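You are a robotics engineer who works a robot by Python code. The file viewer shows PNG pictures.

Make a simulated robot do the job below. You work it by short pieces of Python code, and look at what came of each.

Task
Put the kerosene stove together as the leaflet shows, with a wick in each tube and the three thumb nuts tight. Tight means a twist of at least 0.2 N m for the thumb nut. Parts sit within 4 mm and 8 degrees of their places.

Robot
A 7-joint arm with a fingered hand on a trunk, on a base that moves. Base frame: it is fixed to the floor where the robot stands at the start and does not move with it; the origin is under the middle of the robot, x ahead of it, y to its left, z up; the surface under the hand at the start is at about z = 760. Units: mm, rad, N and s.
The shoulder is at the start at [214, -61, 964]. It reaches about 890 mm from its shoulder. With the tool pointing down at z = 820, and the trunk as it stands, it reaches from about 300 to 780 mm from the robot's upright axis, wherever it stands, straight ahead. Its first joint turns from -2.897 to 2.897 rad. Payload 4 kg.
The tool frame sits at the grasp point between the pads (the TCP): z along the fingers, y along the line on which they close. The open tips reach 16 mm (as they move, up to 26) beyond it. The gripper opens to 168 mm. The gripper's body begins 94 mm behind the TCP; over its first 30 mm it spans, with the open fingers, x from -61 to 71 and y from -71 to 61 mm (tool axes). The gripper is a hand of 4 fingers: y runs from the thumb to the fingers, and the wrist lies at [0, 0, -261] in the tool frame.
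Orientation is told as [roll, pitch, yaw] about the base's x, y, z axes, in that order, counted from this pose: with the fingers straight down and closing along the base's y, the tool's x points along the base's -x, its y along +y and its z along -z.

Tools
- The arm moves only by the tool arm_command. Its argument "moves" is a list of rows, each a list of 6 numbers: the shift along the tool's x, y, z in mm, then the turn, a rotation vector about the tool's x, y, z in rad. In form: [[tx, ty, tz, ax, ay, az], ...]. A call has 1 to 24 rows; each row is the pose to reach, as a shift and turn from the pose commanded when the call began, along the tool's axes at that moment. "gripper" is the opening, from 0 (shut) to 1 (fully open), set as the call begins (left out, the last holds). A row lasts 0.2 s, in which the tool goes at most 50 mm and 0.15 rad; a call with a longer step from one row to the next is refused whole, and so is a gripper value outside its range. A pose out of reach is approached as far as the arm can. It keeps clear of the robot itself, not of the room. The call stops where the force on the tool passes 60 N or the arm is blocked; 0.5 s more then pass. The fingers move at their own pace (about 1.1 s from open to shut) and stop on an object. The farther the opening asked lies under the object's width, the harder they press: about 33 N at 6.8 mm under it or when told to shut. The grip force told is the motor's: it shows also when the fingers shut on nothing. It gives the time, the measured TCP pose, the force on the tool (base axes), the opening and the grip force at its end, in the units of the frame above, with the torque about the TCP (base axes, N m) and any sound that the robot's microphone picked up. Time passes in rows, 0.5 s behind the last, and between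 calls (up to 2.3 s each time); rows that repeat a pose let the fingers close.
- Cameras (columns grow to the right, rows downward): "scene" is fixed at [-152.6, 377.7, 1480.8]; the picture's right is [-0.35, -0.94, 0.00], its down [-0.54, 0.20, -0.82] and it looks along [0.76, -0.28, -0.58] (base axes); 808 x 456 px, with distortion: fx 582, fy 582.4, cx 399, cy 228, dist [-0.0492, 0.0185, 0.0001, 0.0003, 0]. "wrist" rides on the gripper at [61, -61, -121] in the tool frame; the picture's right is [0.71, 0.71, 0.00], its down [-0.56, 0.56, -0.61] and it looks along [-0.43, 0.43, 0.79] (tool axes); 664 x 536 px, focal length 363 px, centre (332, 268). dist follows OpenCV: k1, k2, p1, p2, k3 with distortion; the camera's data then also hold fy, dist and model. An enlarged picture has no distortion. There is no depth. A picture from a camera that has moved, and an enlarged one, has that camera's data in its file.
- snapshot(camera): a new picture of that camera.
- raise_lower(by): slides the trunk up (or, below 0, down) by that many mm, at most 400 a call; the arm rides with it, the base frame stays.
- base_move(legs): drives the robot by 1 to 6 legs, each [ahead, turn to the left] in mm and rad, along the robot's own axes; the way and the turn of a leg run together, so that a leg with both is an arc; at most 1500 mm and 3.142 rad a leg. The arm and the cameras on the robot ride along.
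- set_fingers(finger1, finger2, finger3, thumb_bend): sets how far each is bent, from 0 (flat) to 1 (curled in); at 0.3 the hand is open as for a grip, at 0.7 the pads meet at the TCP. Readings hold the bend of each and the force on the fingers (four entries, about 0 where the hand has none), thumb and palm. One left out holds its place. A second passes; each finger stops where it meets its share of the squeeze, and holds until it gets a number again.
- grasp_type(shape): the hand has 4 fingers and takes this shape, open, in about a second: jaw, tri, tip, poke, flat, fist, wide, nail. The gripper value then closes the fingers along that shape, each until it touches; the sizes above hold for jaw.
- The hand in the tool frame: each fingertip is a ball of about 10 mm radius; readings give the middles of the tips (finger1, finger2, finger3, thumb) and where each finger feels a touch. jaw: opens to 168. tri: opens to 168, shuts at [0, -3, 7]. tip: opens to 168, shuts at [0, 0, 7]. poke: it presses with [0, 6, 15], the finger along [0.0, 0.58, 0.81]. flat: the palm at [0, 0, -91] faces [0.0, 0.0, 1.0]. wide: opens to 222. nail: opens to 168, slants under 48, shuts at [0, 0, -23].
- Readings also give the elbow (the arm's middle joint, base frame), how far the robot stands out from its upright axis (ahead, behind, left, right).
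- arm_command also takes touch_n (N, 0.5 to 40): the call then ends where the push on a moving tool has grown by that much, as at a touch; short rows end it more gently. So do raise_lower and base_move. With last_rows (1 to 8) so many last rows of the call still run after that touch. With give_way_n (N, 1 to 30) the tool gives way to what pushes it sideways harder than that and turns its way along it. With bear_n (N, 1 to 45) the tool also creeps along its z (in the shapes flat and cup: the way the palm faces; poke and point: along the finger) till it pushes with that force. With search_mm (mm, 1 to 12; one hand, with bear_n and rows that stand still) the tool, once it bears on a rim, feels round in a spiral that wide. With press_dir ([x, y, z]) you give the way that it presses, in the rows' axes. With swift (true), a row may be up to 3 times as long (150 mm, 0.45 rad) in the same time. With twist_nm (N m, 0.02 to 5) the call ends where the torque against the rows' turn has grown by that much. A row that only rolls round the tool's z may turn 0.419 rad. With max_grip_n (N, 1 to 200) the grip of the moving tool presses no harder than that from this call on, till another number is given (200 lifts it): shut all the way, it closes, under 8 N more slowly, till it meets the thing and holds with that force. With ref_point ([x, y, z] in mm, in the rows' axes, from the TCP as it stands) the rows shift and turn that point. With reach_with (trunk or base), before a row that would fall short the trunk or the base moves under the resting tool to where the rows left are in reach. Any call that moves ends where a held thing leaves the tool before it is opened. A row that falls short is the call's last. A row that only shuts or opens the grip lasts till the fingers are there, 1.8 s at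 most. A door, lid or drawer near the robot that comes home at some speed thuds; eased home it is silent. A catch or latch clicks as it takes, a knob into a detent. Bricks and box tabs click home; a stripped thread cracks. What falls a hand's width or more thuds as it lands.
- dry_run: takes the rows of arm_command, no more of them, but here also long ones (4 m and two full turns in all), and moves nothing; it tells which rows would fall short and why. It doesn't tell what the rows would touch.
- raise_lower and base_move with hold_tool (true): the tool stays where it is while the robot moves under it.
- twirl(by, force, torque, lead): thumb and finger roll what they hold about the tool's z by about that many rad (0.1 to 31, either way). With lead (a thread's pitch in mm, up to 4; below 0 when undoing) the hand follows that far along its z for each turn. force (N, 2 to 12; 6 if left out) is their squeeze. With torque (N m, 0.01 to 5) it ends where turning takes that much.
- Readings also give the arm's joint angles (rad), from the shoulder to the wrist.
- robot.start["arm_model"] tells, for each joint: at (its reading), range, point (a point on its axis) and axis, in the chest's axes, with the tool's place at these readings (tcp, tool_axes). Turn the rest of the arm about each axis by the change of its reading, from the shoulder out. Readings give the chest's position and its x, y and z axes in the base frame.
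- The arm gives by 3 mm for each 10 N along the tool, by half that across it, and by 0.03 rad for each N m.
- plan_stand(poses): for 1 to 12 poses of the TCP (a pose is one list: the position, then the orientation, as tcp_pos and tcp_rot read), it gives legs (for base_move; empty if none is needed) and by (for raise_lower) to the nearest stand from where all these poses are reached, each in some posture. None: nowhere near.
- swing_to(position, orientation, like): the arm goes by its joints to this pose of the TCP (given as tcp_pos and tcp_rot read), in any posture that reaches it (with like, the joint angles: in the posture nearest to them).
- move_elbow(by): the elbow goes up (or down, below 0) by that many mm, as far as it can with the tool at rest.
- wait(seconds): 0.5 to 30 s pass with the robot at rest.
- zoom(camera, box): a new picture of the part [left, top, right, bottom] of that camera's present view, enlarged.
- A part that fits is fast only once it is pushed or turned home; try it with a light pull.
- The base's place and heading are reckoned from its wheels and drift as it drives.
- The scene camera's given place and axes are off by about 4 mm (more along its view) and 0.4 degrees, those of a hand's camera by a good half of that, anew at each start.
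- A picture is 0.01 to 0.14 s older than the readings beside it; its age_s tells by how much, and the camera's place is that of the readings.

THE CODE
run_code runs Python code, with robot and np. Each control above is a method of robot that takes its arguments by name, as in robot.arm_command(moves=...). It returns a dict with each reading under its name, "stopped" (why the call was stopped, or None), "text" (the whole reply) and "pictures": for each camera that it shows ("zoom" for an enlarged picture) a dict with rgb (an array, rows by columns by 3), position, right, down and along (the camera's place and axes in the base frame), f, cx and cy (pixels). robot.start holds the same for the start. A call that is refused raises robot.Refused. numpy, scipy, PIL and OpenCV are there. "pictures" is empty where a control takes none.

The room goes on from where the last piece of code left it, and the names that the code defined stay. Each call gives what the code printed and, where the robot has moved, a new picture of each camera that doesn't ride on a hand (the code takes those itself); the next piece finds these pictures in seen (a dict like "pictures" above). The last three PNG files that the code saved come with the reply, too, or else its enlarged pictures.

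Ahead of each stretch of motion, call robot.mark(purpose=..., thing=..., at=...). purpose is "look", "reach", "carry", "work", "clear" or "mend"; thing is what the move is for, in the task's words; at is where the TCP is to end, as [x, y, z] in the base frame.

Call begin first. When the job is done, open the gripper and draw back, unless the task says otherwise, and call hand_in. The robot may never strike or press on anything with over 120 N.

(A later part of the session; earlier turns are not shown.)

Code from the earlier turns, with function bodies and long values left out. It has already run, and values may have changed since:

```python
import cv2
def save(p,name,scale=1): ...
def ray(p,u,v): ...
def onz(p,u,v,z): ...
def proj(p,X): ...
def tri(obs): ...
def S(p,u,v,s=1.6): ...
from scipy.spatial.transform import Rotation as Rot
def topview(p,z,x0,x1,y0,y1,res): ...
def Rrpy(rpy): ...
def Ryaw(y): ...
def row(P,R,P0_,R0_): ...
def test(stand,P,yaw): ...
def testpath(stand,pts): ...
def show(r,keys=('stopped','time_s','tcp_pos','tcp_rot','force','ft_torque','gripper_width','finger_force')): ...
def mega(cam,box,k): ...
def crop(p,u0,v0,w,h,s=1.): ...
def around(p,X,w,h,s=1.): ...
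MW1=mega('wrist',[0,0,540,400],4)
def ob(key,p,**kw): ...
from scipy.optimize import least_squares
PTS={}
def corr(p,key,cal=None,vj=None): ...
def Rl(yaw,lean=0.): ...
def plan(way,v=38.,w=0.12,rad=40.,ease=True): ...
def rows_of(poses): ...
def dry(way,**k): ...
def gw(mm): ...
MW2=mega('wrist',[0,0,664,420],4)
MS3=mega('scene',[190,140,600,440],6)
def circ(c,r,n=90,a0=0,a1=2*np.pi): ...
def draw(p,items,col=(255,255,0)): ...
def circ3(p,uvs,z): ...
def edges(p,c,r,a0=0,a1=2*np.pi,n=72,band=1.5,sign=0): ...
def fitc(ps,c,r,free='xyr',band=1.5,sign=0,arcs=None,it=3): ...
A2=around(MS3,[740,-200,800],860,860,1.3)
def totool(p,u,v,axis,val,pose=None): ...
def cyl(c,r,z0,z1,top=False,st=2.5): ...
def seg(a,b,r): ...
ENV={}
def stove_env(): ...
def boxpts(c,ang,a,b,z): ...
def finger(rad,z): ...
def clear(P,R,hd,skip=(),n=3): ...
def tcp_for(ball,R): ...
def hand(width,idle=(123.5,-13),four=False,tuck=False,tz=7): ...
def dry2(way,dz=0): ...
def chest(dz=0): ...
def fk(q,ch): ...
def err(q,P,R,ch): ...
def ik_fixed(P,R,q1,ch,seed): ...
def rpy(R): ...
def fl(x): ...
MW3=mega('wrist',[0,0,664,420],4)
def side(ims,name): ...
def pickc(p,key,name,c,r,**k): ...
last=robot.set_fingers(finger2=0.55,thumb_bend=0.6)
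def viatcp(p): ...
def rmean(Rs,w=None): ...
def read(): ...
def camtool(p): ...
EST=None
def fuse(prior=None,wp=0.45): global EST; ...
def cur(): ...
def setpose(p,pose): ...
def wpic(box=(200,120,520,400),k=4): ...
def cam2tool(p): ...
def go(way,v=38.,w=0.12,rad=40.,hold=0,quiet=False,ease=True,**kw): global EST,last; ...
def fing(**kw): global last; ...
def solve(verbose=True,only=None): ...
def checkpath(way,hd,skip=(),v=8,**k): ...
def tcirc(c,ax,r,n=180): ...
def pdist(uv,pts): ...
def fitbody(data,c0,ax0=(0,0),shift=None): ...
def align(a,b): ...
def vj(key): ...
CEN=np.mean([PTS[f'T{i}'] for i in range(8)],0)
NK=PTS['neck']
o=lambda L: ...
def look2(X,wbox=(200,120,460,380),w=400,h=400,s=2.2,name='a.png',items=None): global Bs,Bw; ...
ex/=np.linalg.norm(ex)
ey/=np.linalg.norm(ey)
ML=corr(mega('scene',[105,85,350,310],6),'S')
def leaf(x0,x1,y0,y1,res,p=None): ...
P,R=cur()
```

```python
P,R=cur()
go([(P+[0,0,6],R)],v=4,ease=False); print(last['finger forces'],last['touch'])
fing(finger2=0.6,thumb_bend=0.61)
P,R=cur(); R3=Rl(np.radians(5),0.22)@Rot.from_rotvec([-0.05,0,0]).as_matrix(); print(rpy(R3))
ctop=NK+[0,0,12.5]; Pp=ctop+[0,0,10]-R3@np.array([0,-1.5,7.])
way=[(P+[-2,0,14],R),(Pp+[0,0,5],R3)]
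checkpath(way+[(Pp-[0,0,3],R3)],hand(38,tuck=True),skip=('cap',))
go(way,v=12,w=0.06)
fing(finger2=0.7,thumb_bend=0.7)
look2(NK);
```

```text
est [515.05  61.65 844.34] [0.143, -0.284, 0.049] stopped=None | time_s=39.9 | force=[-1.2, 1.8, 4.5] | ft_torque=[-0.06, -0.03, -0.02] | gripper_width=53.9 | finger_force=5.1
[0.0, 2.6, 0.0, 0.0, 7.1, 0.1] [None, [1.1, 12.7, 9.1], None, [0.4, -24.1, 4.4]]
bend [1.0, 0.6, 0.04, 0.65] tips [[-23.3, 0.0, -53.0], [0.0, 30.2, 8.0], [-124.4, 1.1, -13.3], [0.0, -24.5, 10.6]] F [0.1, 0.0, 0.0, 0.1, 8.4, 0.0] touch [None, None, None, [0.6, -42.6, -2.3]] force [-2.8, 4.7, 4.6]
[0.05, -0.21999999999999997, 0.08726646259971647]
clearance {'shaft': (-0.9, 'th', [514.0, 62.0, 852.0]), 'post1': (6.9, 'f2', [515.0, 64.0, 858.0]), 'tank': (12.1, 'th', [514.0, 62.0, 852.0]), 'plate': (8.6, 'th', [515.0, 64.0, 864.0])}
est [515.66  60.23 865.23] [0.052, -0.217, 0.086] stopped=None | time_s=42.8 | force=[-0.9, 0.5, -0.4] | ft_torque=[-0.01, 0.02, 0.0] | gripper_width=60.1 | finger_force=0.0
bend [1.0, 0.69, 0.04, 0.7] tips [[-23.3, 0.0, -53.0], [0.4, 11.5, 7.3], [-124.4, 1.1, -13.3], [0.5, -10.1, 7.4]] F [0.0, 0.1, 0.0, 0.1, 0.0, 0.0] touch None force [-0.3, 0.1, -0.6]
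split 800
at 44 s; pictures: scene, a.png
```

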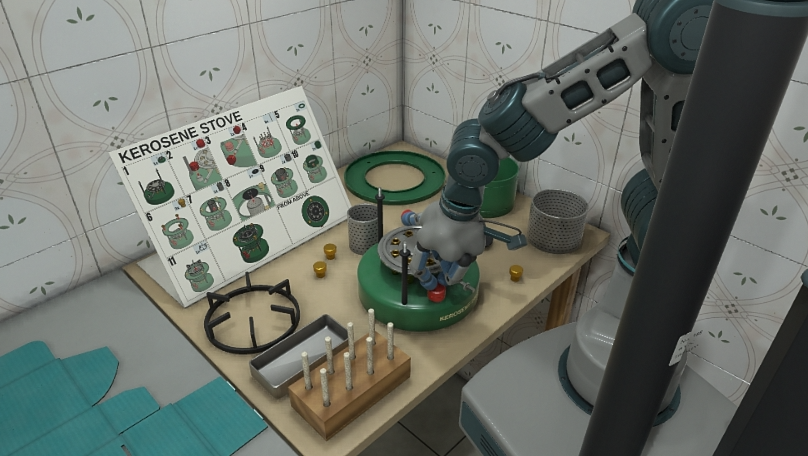

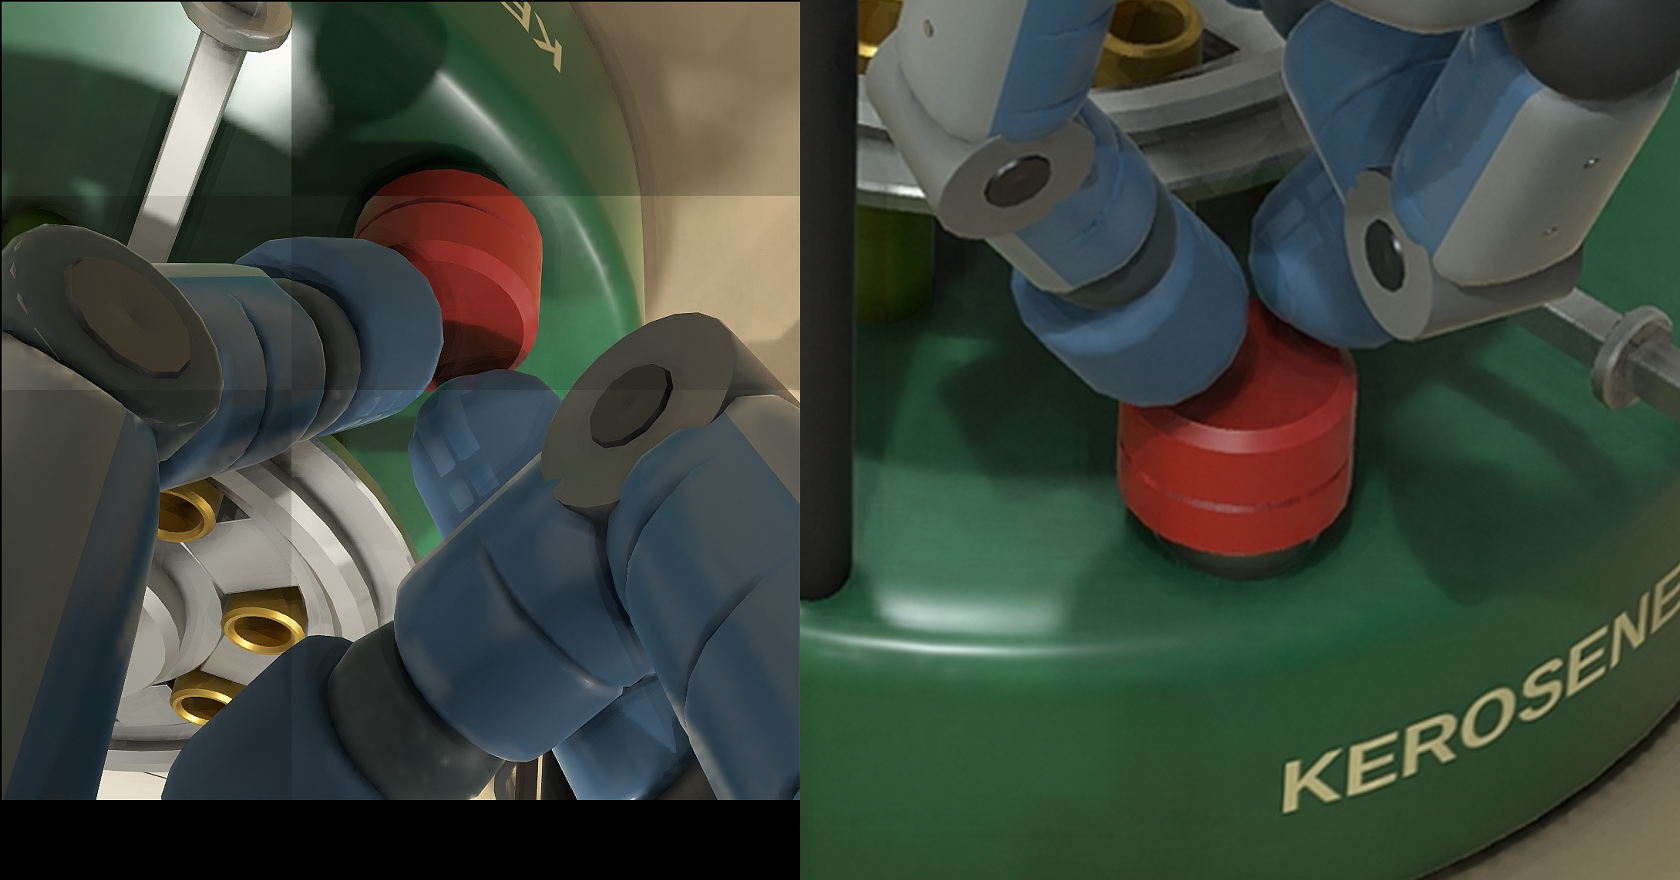

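```python
robot.mark(purpose='work',thing='filler cap',at=fl(cur()[0]-[0,0,6]))
P,R=cur()
go([(P-[0,0,15],R)],v=1.6,ease=False,touch_n=15); print(last['text'].split('joint angles')[0]); print([l for l in last['text'].split('\n') if 'sound' in l or 'heard' in l])
look2(NK);
```

```text
est [514.47  60.53 864.43] [0.051, -0.219, 0.087] stopped=stopped in row 6: the force on the tool changed by as much as was asked; the commanded pose now lies on the row's line, as far along as the tool got | time_s=45.5 | force=[-0.3, 1.0, 3.7] | ft_torque=[0.01, 0.01, 0.01] | gripper_width=50.1 | finger_force=1.1
time_s: 45.5
tcp_pos: [513.9, 59.7, 864.4]
tcp_rot: [0.051, -0.22, 0.088]
force: [-0.3, 1.0, 3.7]
ft_torque: [0.01, 0.01, 0.01]
gripper_width: 50.1
finger_force: 1.1
shape: fingers
bend: [1.0, 0.7, 0.04, 0.69]
finger forces: [0.0, 0.1, 0.0, 0.0, 2.5, 0.0]
fingertips: [[-23.3, 0.0, -53.0], [0.2, 10.2, 6.8], [-124.4, 1.1, -13.3], [0.6, -11.6, 6.4]]
touch: [-, -, -, [6.0, -12.0, 18.0]]

['heard: snap']
split 800
at 46 s; pictures: scene, a.png
```

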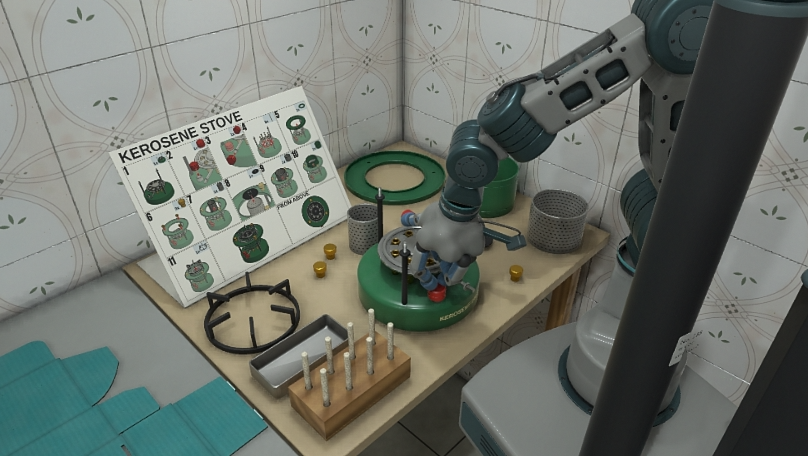

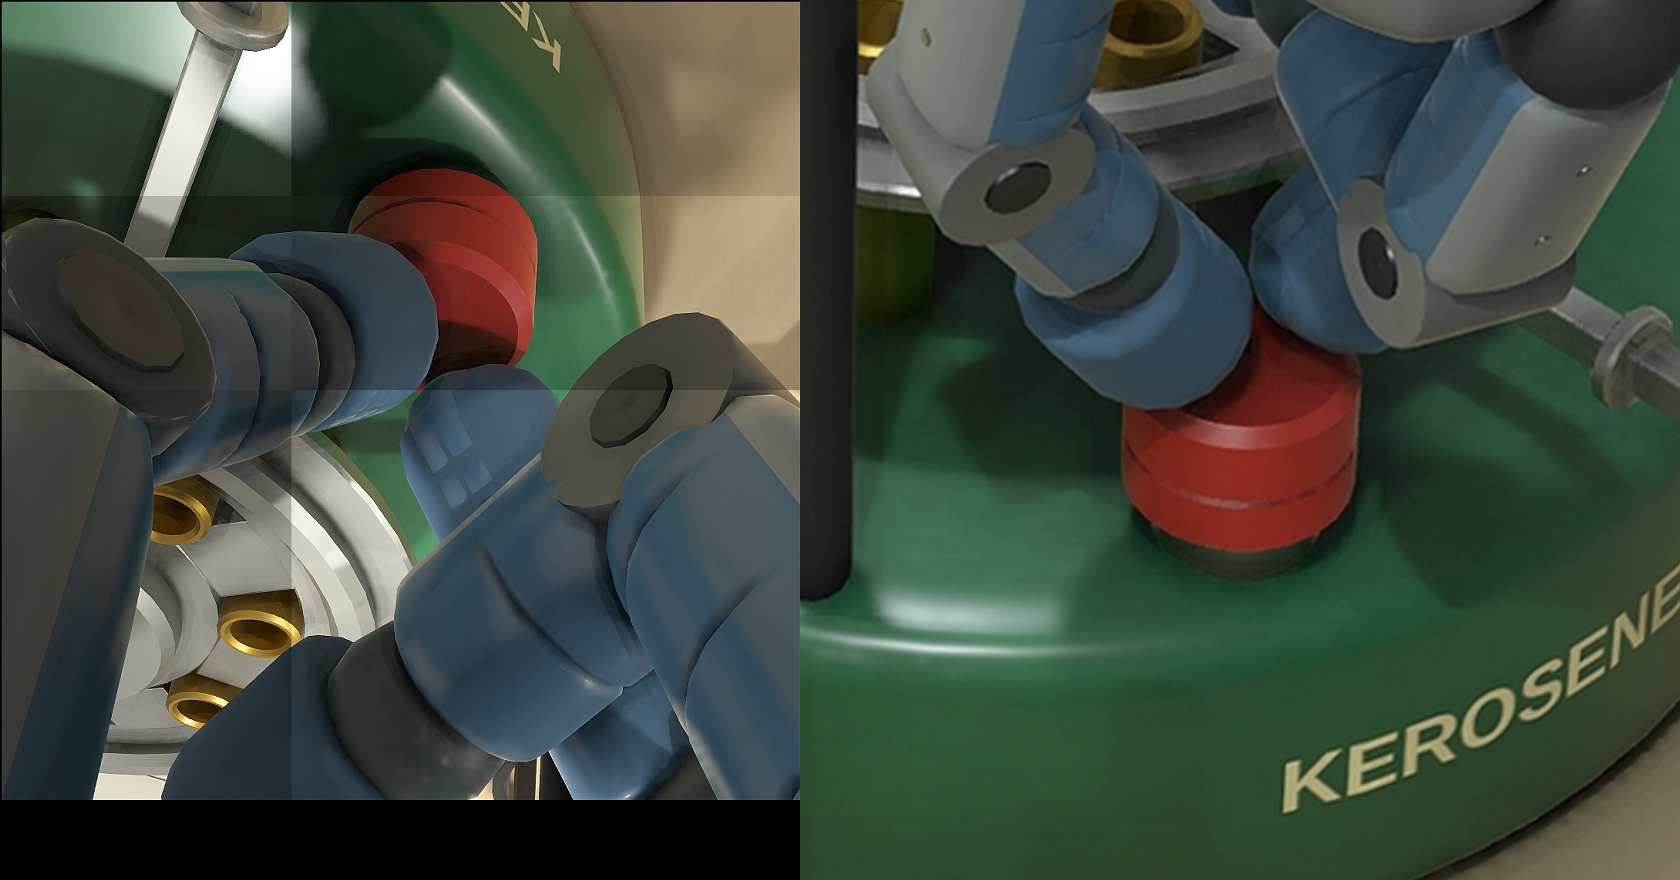

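```python
_show=show
def show(r,keys=('stopped','time_s','tcp_pos','tcp_rot','force','ft_torque','gripper_width','finger_force')):
    h=[l for l in r['text'].split('\n') if l.startswith('heard')]
    print(' | '.join(f"{k}={str(r.get(k))[:60]}" for k in keys),*h)
Sc=corr(MS3,'S'); W1c=corr(MW1,'W1'); W2c=corr(MW2,'W2'); W3c=corr(MW3,'W3')
x,e,n=fitc([Sc,W2c],[*CEN[:2],CEN[2]+3],27.8,free='xyzr',band=1.2); print('boss top',x,e,n,CEN)
x,e,n=fitc([Sc,W2c],[*CEN[:2],CEN[2]-4],73,free='xyzr',band=1.5); print('plate',x,e,n)
KA=around(Sc,[822,-5,776],170,170,5); KB=around(W3c,[822,-5,776],260,260,3.2); KC=around(W2c,[822,-5,776],260,260,3.2)
print(side([KA,KB],'a.png')); save(KC,'b.png')
```

```text
boss top [608.25  59.36 868.07  28.45] 0.04 139 [608.26  59.27 863.13]
plate [608.33  59.28 859.28  73.85] 0.18 135
[   0  850 1682]
at 46 s; pictures: a.png, b.png
```

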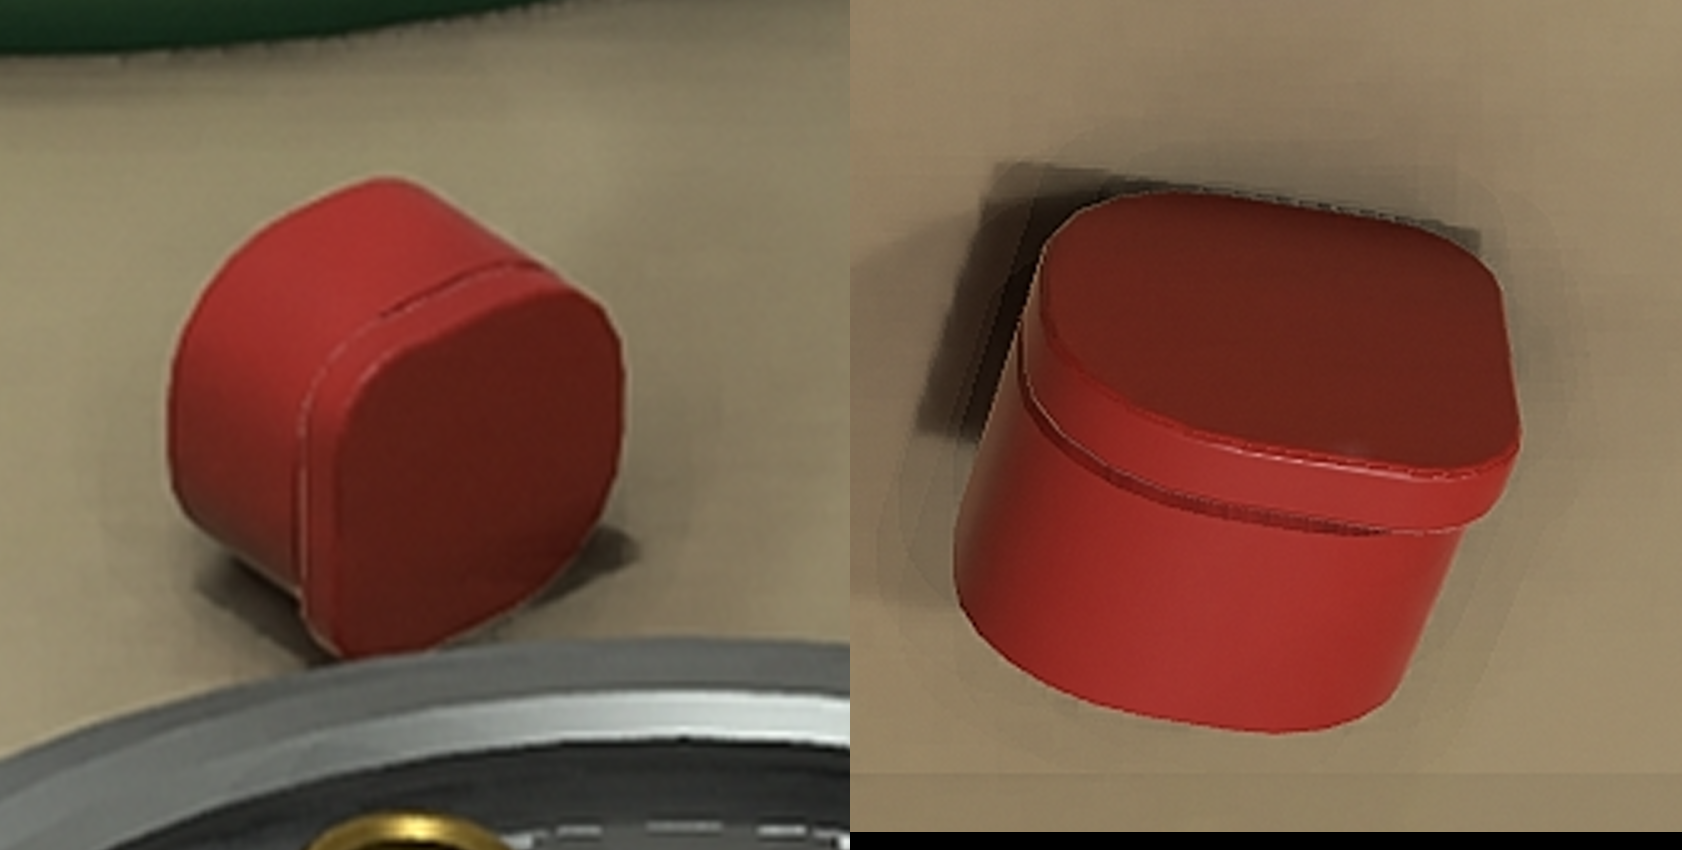

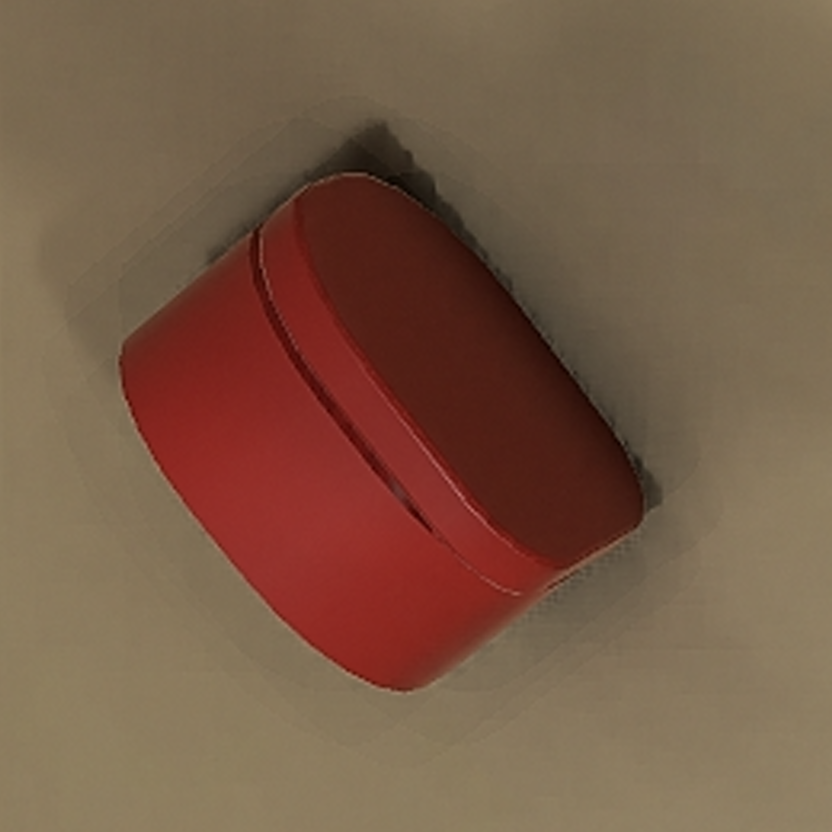

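```python
def sq(c,M,d,a,n,N=160):
    t=np.linspace(0,2*np.pi,N); y=a*np.sign(np.cos(t))*np.abs(np.cos(t))**(2/n); z=a*np.sign(np.sin(t))*np.abs(np.sin(t))**(2/n)
    return c+np.stack([np.full(N,d),y,z],1)@M.T
o=lambda L,k=850:[(u-k,v) for u,v in L]
KD=[(KA,0,[(335,500),(345,420),(400,350),(500,298),(560,288),(615,335),(625,400),(610,505),(540,595),(430,648),(345,650)]),
    (KA,1,[(168,430),(185,320),(250,235),(330,190),(385,177),(185,510)]),
    (KB,0,o([(1042,270),(1070,350),(1170,420),(1320,460),(1450,474),(1521,440),(1500,290),(1440,237),(1300,203),(1170,191),(1075,215)])),
    (KB,1,o([(955,575),(1000,650),(1120,708),(1280,733),(1370,715)])),
    (KC,0,[(296,215),(330,310),(420,440),(500,538),(565,569),(642,520),(620,430),(530,305),(430,210),(345,173)]),
    (KC,1,[(120,365),(150,450),(230,565),(320,655),(405,691)])]
def kres(x):
    M=Rot.from_euler('z',x[3]).as_matrix(); out=[]
    for p,k,pts in KD:
        X=sq(x[:3],M,0,x[4],x[5]) if k==0 else sq(x[:3],M,x[6],x[7],x[8])
        out.append(pdist(proj(p,X),np.array(pts,float))*np.linalg.norm(x[:3]-p['position'])/p['f'])
    return np.concatenate(out)
s=least_squares(kres,[814,-10,777,0.6,15,3.5,20,14,3],loss='soft_l1',f_scale=.3); KN=s.x; print(KN,np.degrees(KN[3]),np.sqrt(np.mean(s.fun**2)))
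MK=Rot.from_euler('z',KN[3]).as_matrix(); it=[sq(KN[:3],MK,0,KN[4],KN[5],60),sq(KN[:3],MK,KN[6],KN[7],KN[8],60)]
side([cv2.resize(draw(p,it),None,fx=.65,fy=.65) for p in (KA,KB,KC)],'a.png')
for z in (766,768,770,772): print('disc',z,circ3(corr(A2,'S'),[(178,790),(454,803),(330,717),(330,878),(220,738),(420,855)],z))
D1=around(Sc,[713,-109,775],330,260,3.5); save(D1,'b.png')
```

```text
code57:3: RuntimeWarning: divide by zero encountered in power
  t=np.linspace(0,2*np.pi,N); y=a*np.sign(np.cos(t))*np.abs(np.cos(t))**(2/n); z=a*np.sign(np.sin(t))*np.abs(np.sin(t))**(2/n)
code57:3: RuntimeWarning: invalid value encountered in multiply
  t=np.linspace(0,2*np.pi,N); y=a*np.sign(np.cos(t))*np.abs(np.cos(t))**(2/n); z=a*np.sign(np.sin(t))*np.abs(np.sin(t))**(2/n)
[817.02  -6.91 774.59   0.31  14.06   2.82  18.77  14.09   2.32] 17.79874000405166 0.35253255161196595
disc 766 (array([ 717.58, -114.3 ,  766.  ]), 36.82, 1.12)
disc 768 (array([ 715.12, -112.93,  768.  ]), 36.71, 1.11)
disc 770 (array([ 712.67, -111.55,  770.  ]), 36.61, 1.11)
disc 772 (array([ 710.21, -110.18,  772.  ]), 36.51, 1.11)
at 46 s; pictures: a.png, b.png
```

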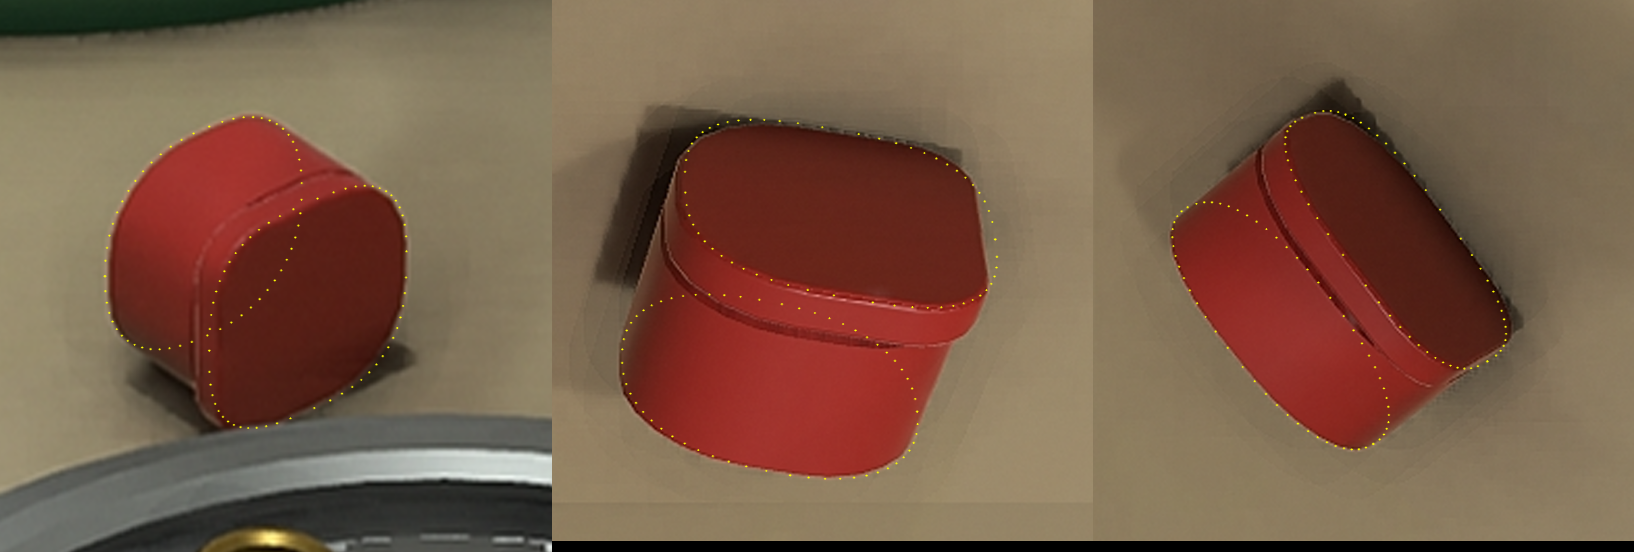

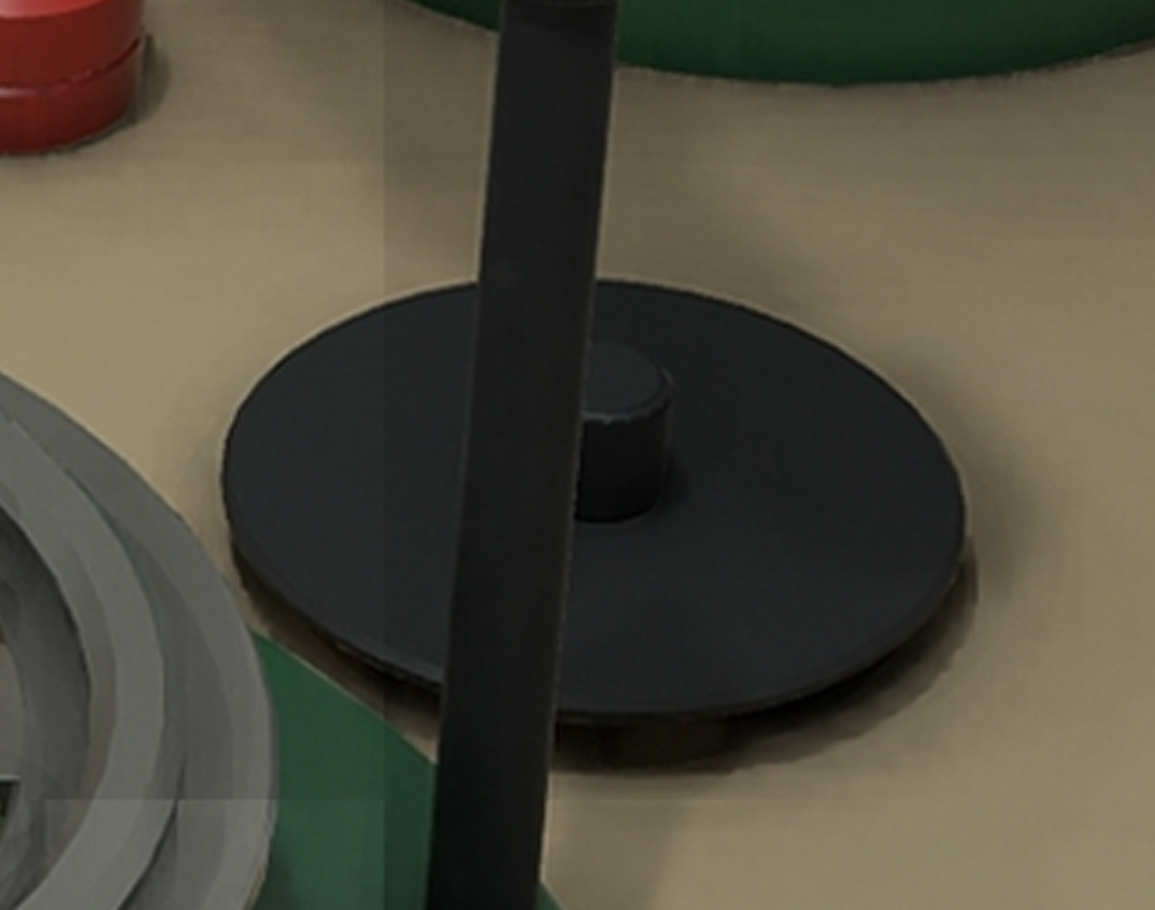

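```python
TZ=760.7
def refresh():
    global CEN
    CEN=np.mean([PTS[f'T{i}'] for i in range(8)],0); z=CEN[2]
    ENV['tank']=cyl(CEN,113,TZ,818,True,4); ENV['plate']=cyl(CEN,74,z-7,z-4,True); ENV['boss']=cyl(CEN,29.5,z-4,z+5,True); ENV['rib']=cyl(CEN,64,z-4,z+1,58)
    ENV['tubes']=np.concatenate([cyl(PTS[f'T{i}'],7.3,850,z,5) for i in range(8)])
    for i in range(3): c=PTS[f'P{i}']; ENV[f'post{i}']=np.concatenate([cyl(c,5,815,c[2]-22),cyl(c,9,c[2]-23,c[2]-18,True),cyl(c,3,c[2]-18,c[2])])
    ENV['shaft']=seg([CEN[0],CEN[1],PTS['shaft'][2]],PTS['shaft'],4.5)
refresh()
ENV['cap']=cyl(NK,14.8,825,844.5,True); ENV['drum']=cyl([846,-197.5],68.3,TZ,853); ENV['inner']=cyl([771.5,110.5],33.5,TZ,846); ENV['outer']=cyl([667,-272],57,TZ,847)
ENV['disc']=np.concatenate([cyl([712.7,-111.5],36.6,766,771,True),cyl([712.7,-111.5],7,771,785,True)])
ENV['ring']=np.concatenate([cyl([1014,-40],124,TZ,775),cyl([1014,-40],73,TZ,772),cyl([1014,-40],124,TZ,764,73,4)])
for i in range(8): ENV[f'K{i}']=cyl(PTS[f'K{i}'],4,802,PTS['K0'][2],True)
for i in range(3): ENV[f'N{i}']=cyl(PTS[f'N{i}'],12.6,TZ,PTS['N0'][2],True)
SH=PTS['shaft']; azS=np.arctan2(*(CEN-SH)[[1,0]]); dS=np.array([np.cos(azS),np.sin(azS),0]); print('shaft azimuth',np.degrees(azS))
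lk=0.18; Rkp=Rl(KN[3],lk); Rks=Rl(azS,lk)
KC0=KN[:3]+MK[:,0]*9.5+[0,0,3.5]; PK=KC0-7*Rkp[:,2]
P,R=cur()
way=[(P+[-4,-5,45],R),([530,45,985],Rl(0.15,0.2)),([790,0,985],Rkp),(PK+[0,0,120],Rkp),(PK+[0,0,45],Rkp)]
checkpath(way[:2],hand(42,tuck=True),skip=('cap',)); checkpath(way+[(PK,Rkp)],hand(42),skip=('knob','cap'))
PS=SH-dS*(9.5+6)+[0,0,3.5]-7*Rks[:,2]
w2=[(PK,Rkp),(PK+[0,0,130],Rkp),([760,0,985],Rkp),([500,10,985],Rks),(PS+[0,0,60],Rks),(PS,Rks),(PS+dS*22,Rks)]
print(dry2(way+w2)); print([clear(PS+dS*k,Rks,hand(24),skip=('shaft',)) for k in (0,10,20)])
```

```text
shaft azimuth 24.949441476269566
clearance {'post1': (6.2, 'f2', [514.0, 60.0, 872.0]), 'plate': (10.3, 'th', [514.0, 60.0, 872.0]), 'shaft': (13.2, 'th', [514.0, 60.0, 872.0])}
clearance {'post1': (6.2, 'f2', [514.0, 60.0, 872.0]), 'plate': (10.4, 'th', [514.0, 60.0, 872.0]), 'shaft': (13.3, 'th', [514.0, 60.0, 872.0]), 'table': (4.0, 'f1', [825.0, -4.0, 785.0])}
every row is in reach
[[(3.8, 'boss', 'f3'), (12.8, 'plate', 'f3'), (15.2, 'tubes', 'f3')], [(3.9, 'boss', 'f3'), (12.8, 'plate', 'f3'), (20.1, 'tank', 'th')], [(3.8, 'boss', 'f3'), (12.8, 'plate', 'f3'), (14.6, 'tank', 'th')]]
at 46 s; pictures: scene
```

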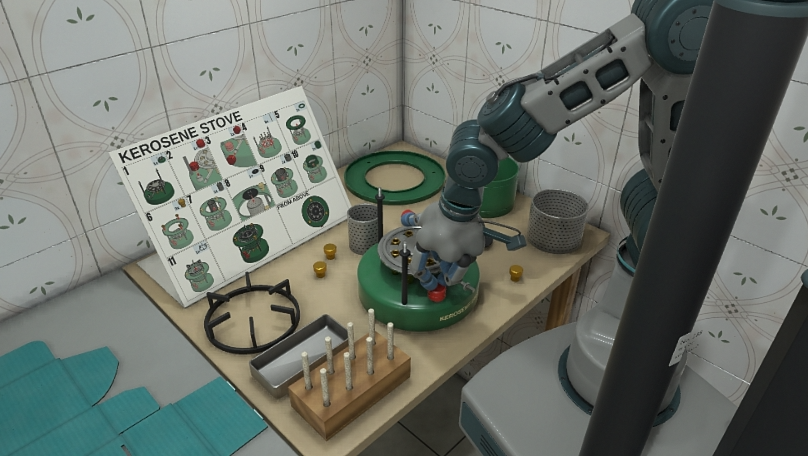

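```python
robot.mark(purpose='clear',thing='filler cap',at=[530,45,960])
go([way[0],([522,50,960],Rl(0.12,0.2))],quiet=True)
robot.mark(purpose='reach',thing='knob',at=fl(PK))
go([([560,40,985],Rl(0.15,0.2))]+way[2:],gripper=gw(42)); print(last['shape'],last['fingertips'],last['joint angles'])
mw,ms=look2(KC0,wbox=(200,100,460,360))
MS7=mega('scene',[370,250,505,326],6); save(around(MS7,NK,500,400,2),'b.png')
```

```text
est [825.46  -4.79 828.88] [-0.005, -0.178, 0.311] stopped=None | time_s=49.9 | force=[0.1, 0.1, -0.7] | ft_torque=[0.03, 0.0, -0.03] | gripper_width=41.1 | finger_force=0.0
tip [[124.6, -0.3, -13.4], [0.0, 30.4, 7.5], [-124.4, 1.1, -13.3], [-0.2, -29.3, 6.9]] [0.841, -1.072, 0.731, 1.436, 0.024, 0.796, -1.527]
split 800
at 50 s; pictures: scene, a.png, b.png
```

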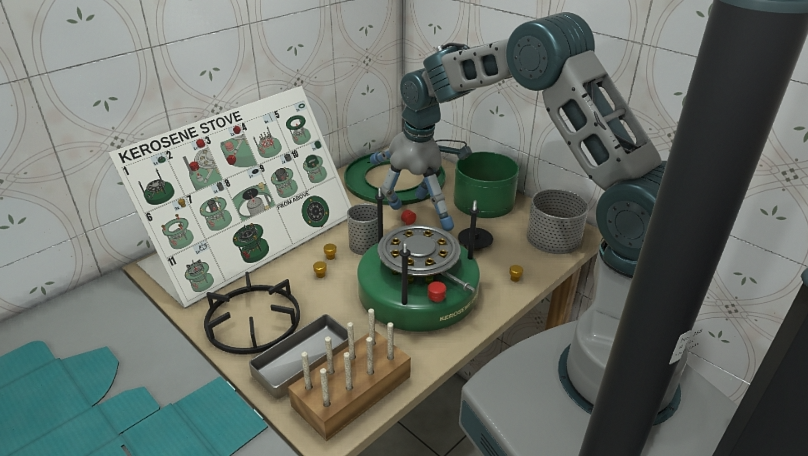

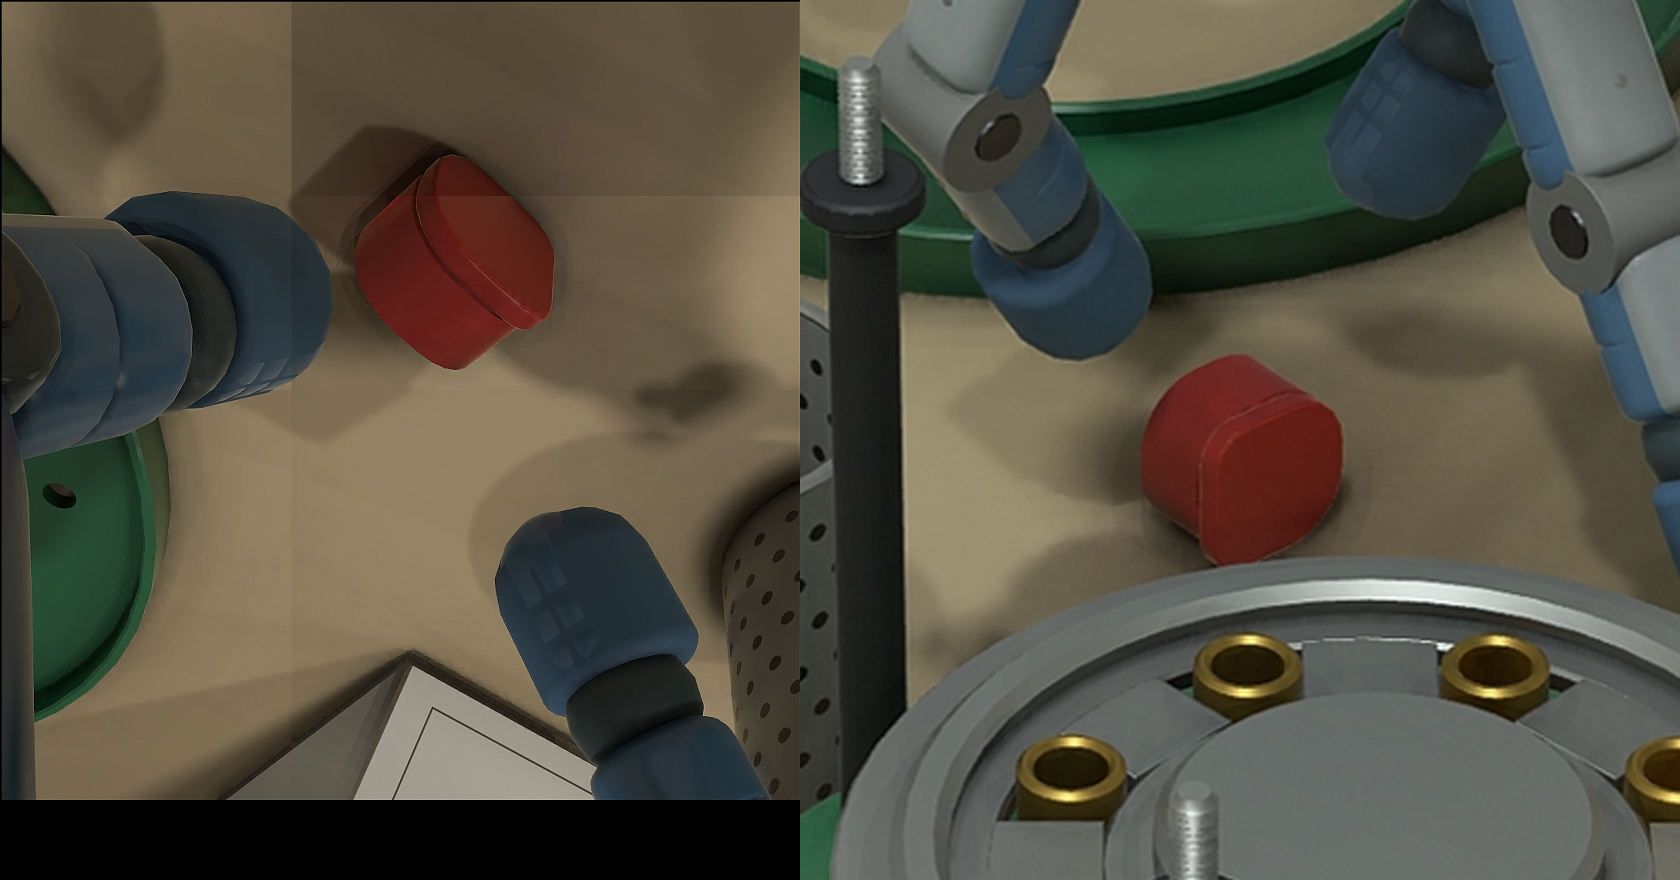

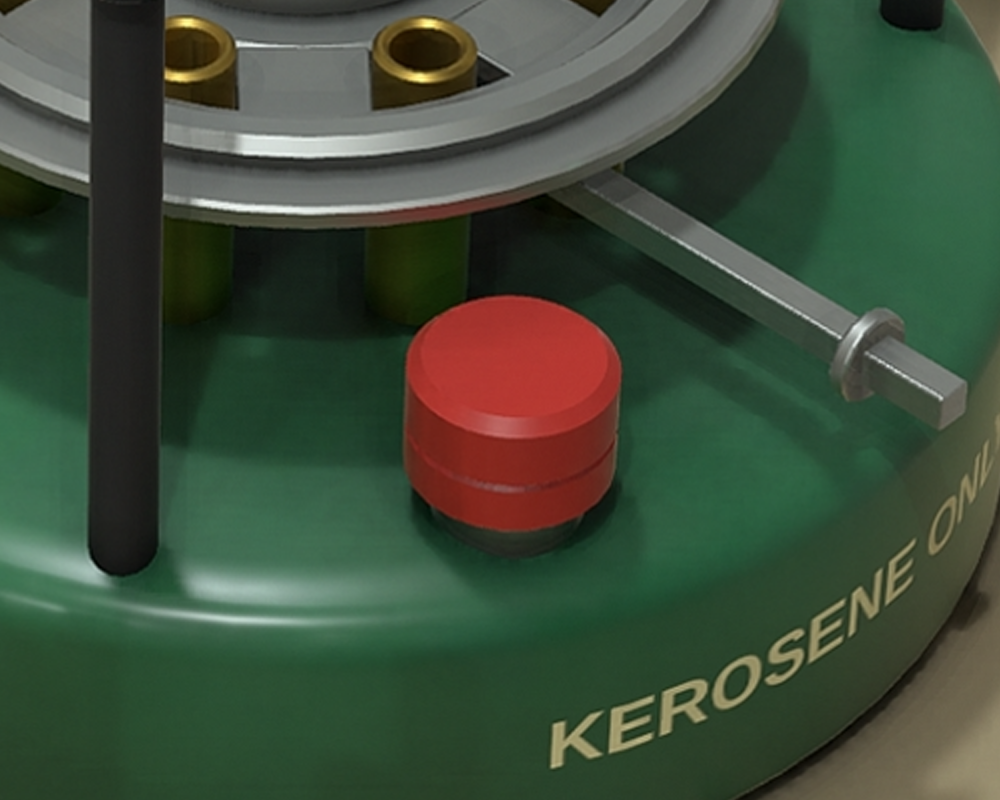

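```python
MW10=mw; q=corr(mw,'Wx'); KE=around(q,KC0,380,380,2.2)
def plane(p,c,e1,e2,h,res):
    t=np.arange(-h,h,res); YY,XX=np.meshgrid(-t,t,indexing='ij'); uv=proj(p,c+XX.reshape(-1,1)*e1+YY.reshape(-1,1)*e2).reshape(*XX.shape,2).astype(np.float32)
    im=cv2.remap(p['rgb'],uv[...,0],uv[...,1],cv2.INTER_CUBIC); n=len(t)//2
    im[n,::4]=255; im[::4,n]=255; return im
it=[sq(KN[:3],MK,0,KN[4],KN[5],60),sq(KN[:3],MK,KN[6],KN[7],KN[8],60)]
save(draw(KE,it),'a.png')
side([plane(p,KN[:3],-MK[:,1],MK[:,2],20,0.1) for p in (KA,KB,KC,KE)],'b.png')
```

```text
at 50 s; pictures: a.png, b.png
```

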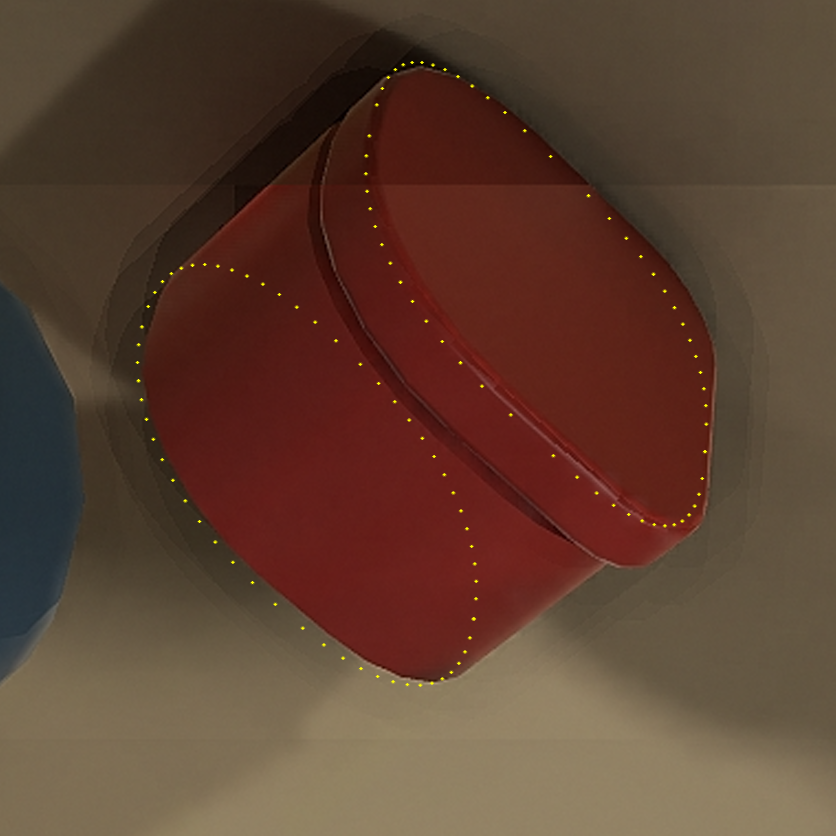

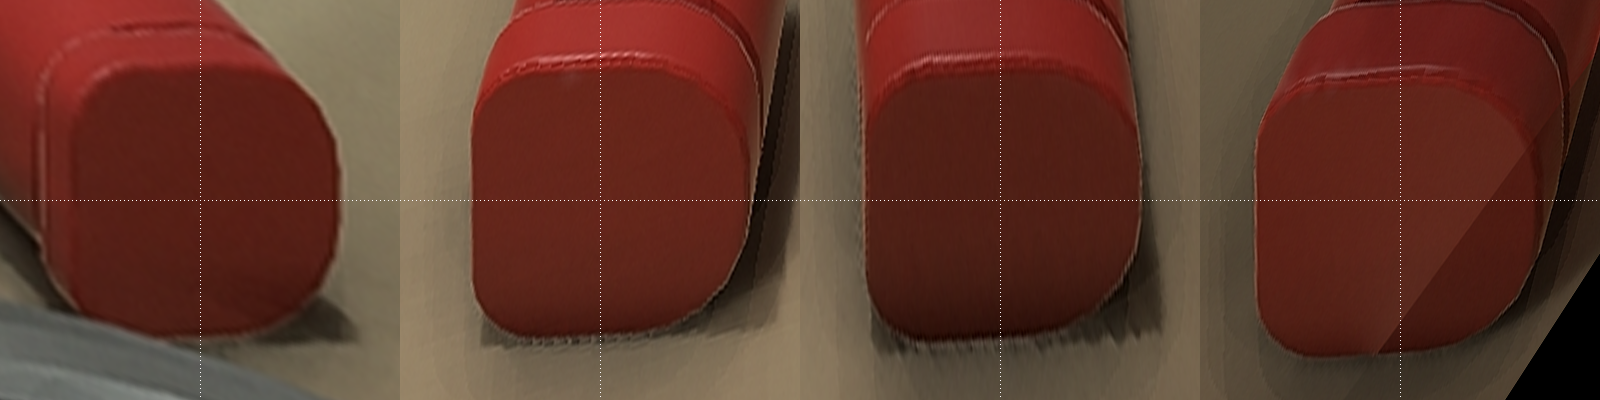

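```python
PK2=PK+MK[:,1]*0.4+MK[:,0]*0.5
go([(PK2+[0,0,8],Rkp),(PK2,Rkp)],v=14,rad=5)
def grip(width,n=200,rows=1,**kw):
    global last
    last=robot.arm_command(moves=[[0,0,0,0,0,0]]*rows,gripper=gw(width),max_grip_n=n,**kw); fuse(EST[0])
    show(last,('stopped','time_s','force','gripper_width','finger_force','fingertips','finger forces')); print(last['fingertips'],last.get('touch'))
print(last['finger forces'])
grip(0,22)
mw,ms=look2(KC0,wbox=(220,140,460,380))
```

```text
est [825.42  -4.19 785.19] [0.002, -0.183, 0.308] stopped=None | time_s=51.2 | force=[-0.6, 0.0, 0.8] | ft_torque=[0.01, -0.01, -0.02] | gripper_width=41.1 | finger_force=0.0
[0.1, 0.0, 0.0, 0.1, 0.1, 0.2]
stopped=None | time_s=52.7 | force=[-0.2, 0.0, 0.3] | gripper_width=25.1 | finger_force=22.3 | fingertips=[[111.9, -0.1, -2.1], [0.1, 21.6, 5.6], [-110.9, -0.2, -3.5] | finger forces=[0.9, 21.5, 0.0, 0.0, 21.6, 0.1]
[[111.9, -0.1, -2.1], [0.1, 21.6, 5.6], [-110.9, -0.2, -3.5], [-0.2, -18.7, 5.2]] [[113.0, -0.5, 5.1], [-0.1, 15.4, 6.1], None, [-0.5, -13.0, 6.2]]
split 800
at 53 s; pictures: scene, a.png
```

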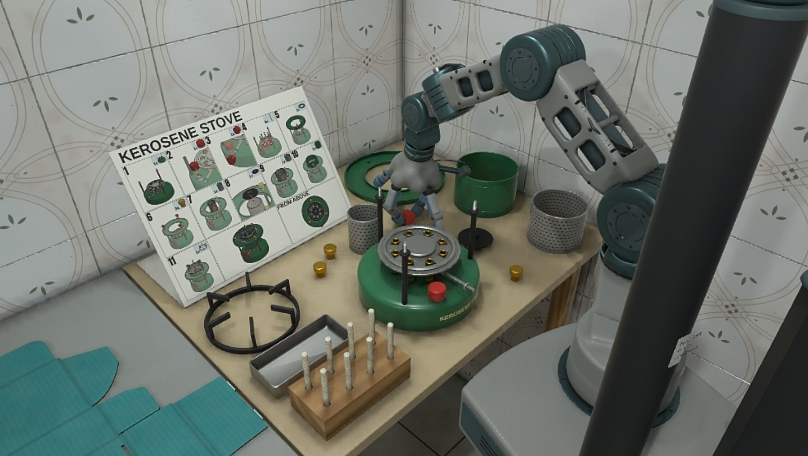

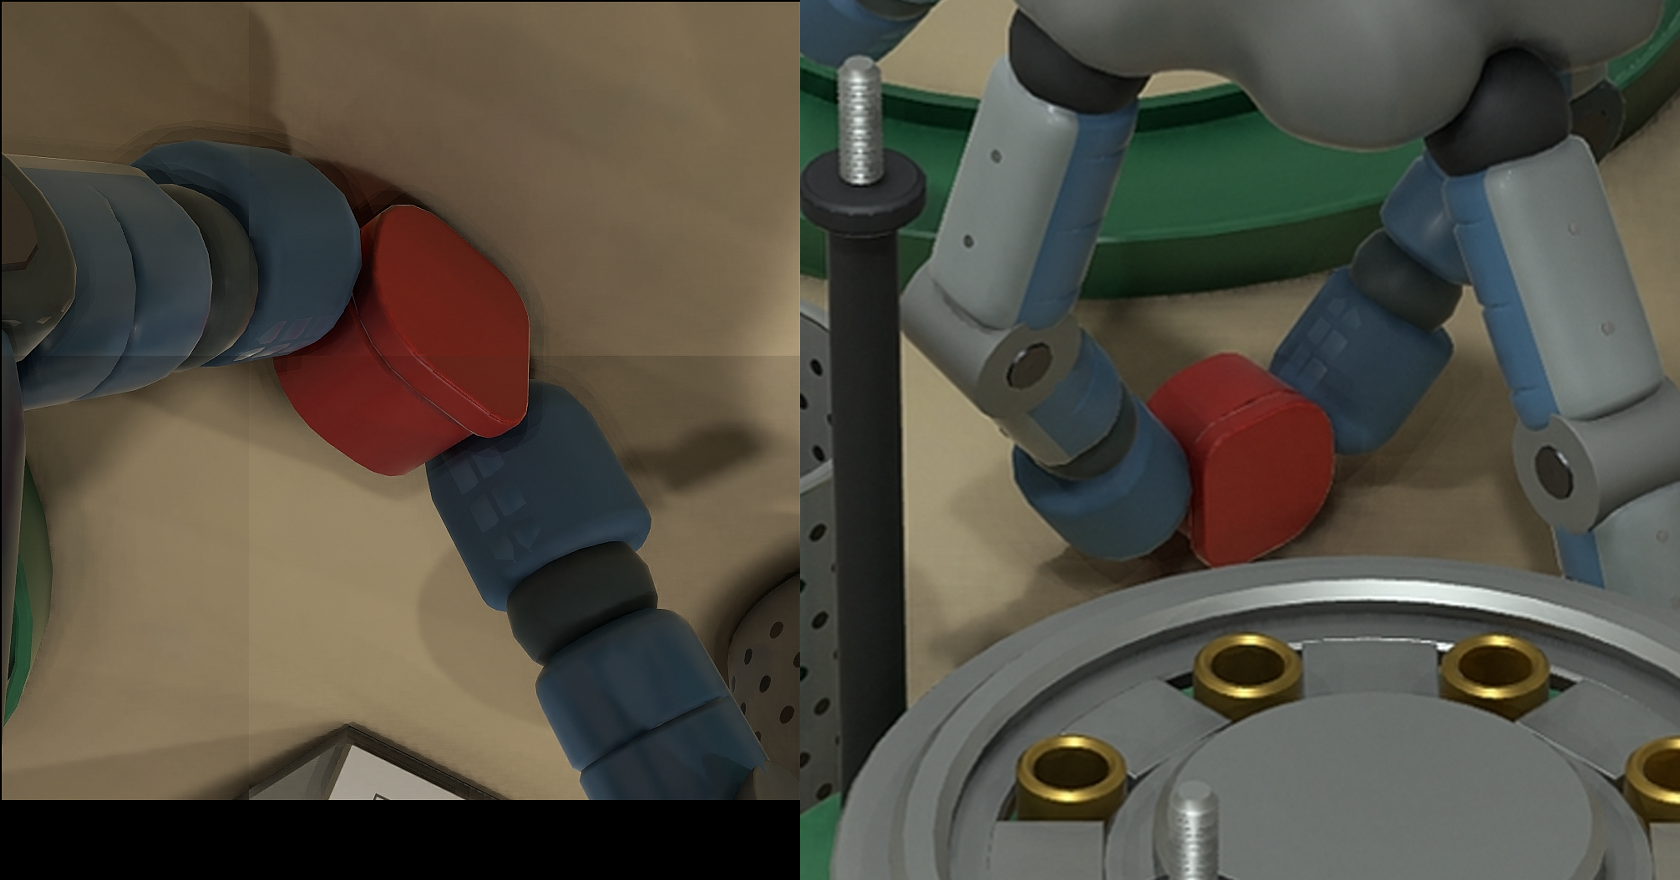

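```python
robot.mark(purpose='carry',thing='knob',at=fl(PS+dS*20))
P,R=cur()
go([(P+[0,0,130],Rkp),([760,0,985],Rkp),([600,10,985],Rks)],v=36); print(last['fingertips'],last['finger forces'],last['bend'],last['touch'])
mw=wpic((220,140,460,380)); save(mw,'a.png',.8)
```

```text
est [598.76  11.86 986.55] [-0.004, -0.179, 0.434] stopped=None | time_s=55.6 | force=[-0.7, -0.8, 0.6] | ft_torque=[0.0, -0.03, 0.01] | gripper_width=25.1 | finger_force=22.2
[[98.2, 0.4, 4.6], [0.1, 21.6, 5.6], [-97.9, -0.2, 5.0], [-0.2, -18.7, 5.2]] [0.0, 20.9, 0.0, 0.1, 20.7, 0.1] [0.27, 0.65, 0.26, 0.64] [None, [0.5, 14.6, 6.0], None, [0.5, -13.6, 5.6]]
at 56 s; pictures: scene, a.png
```

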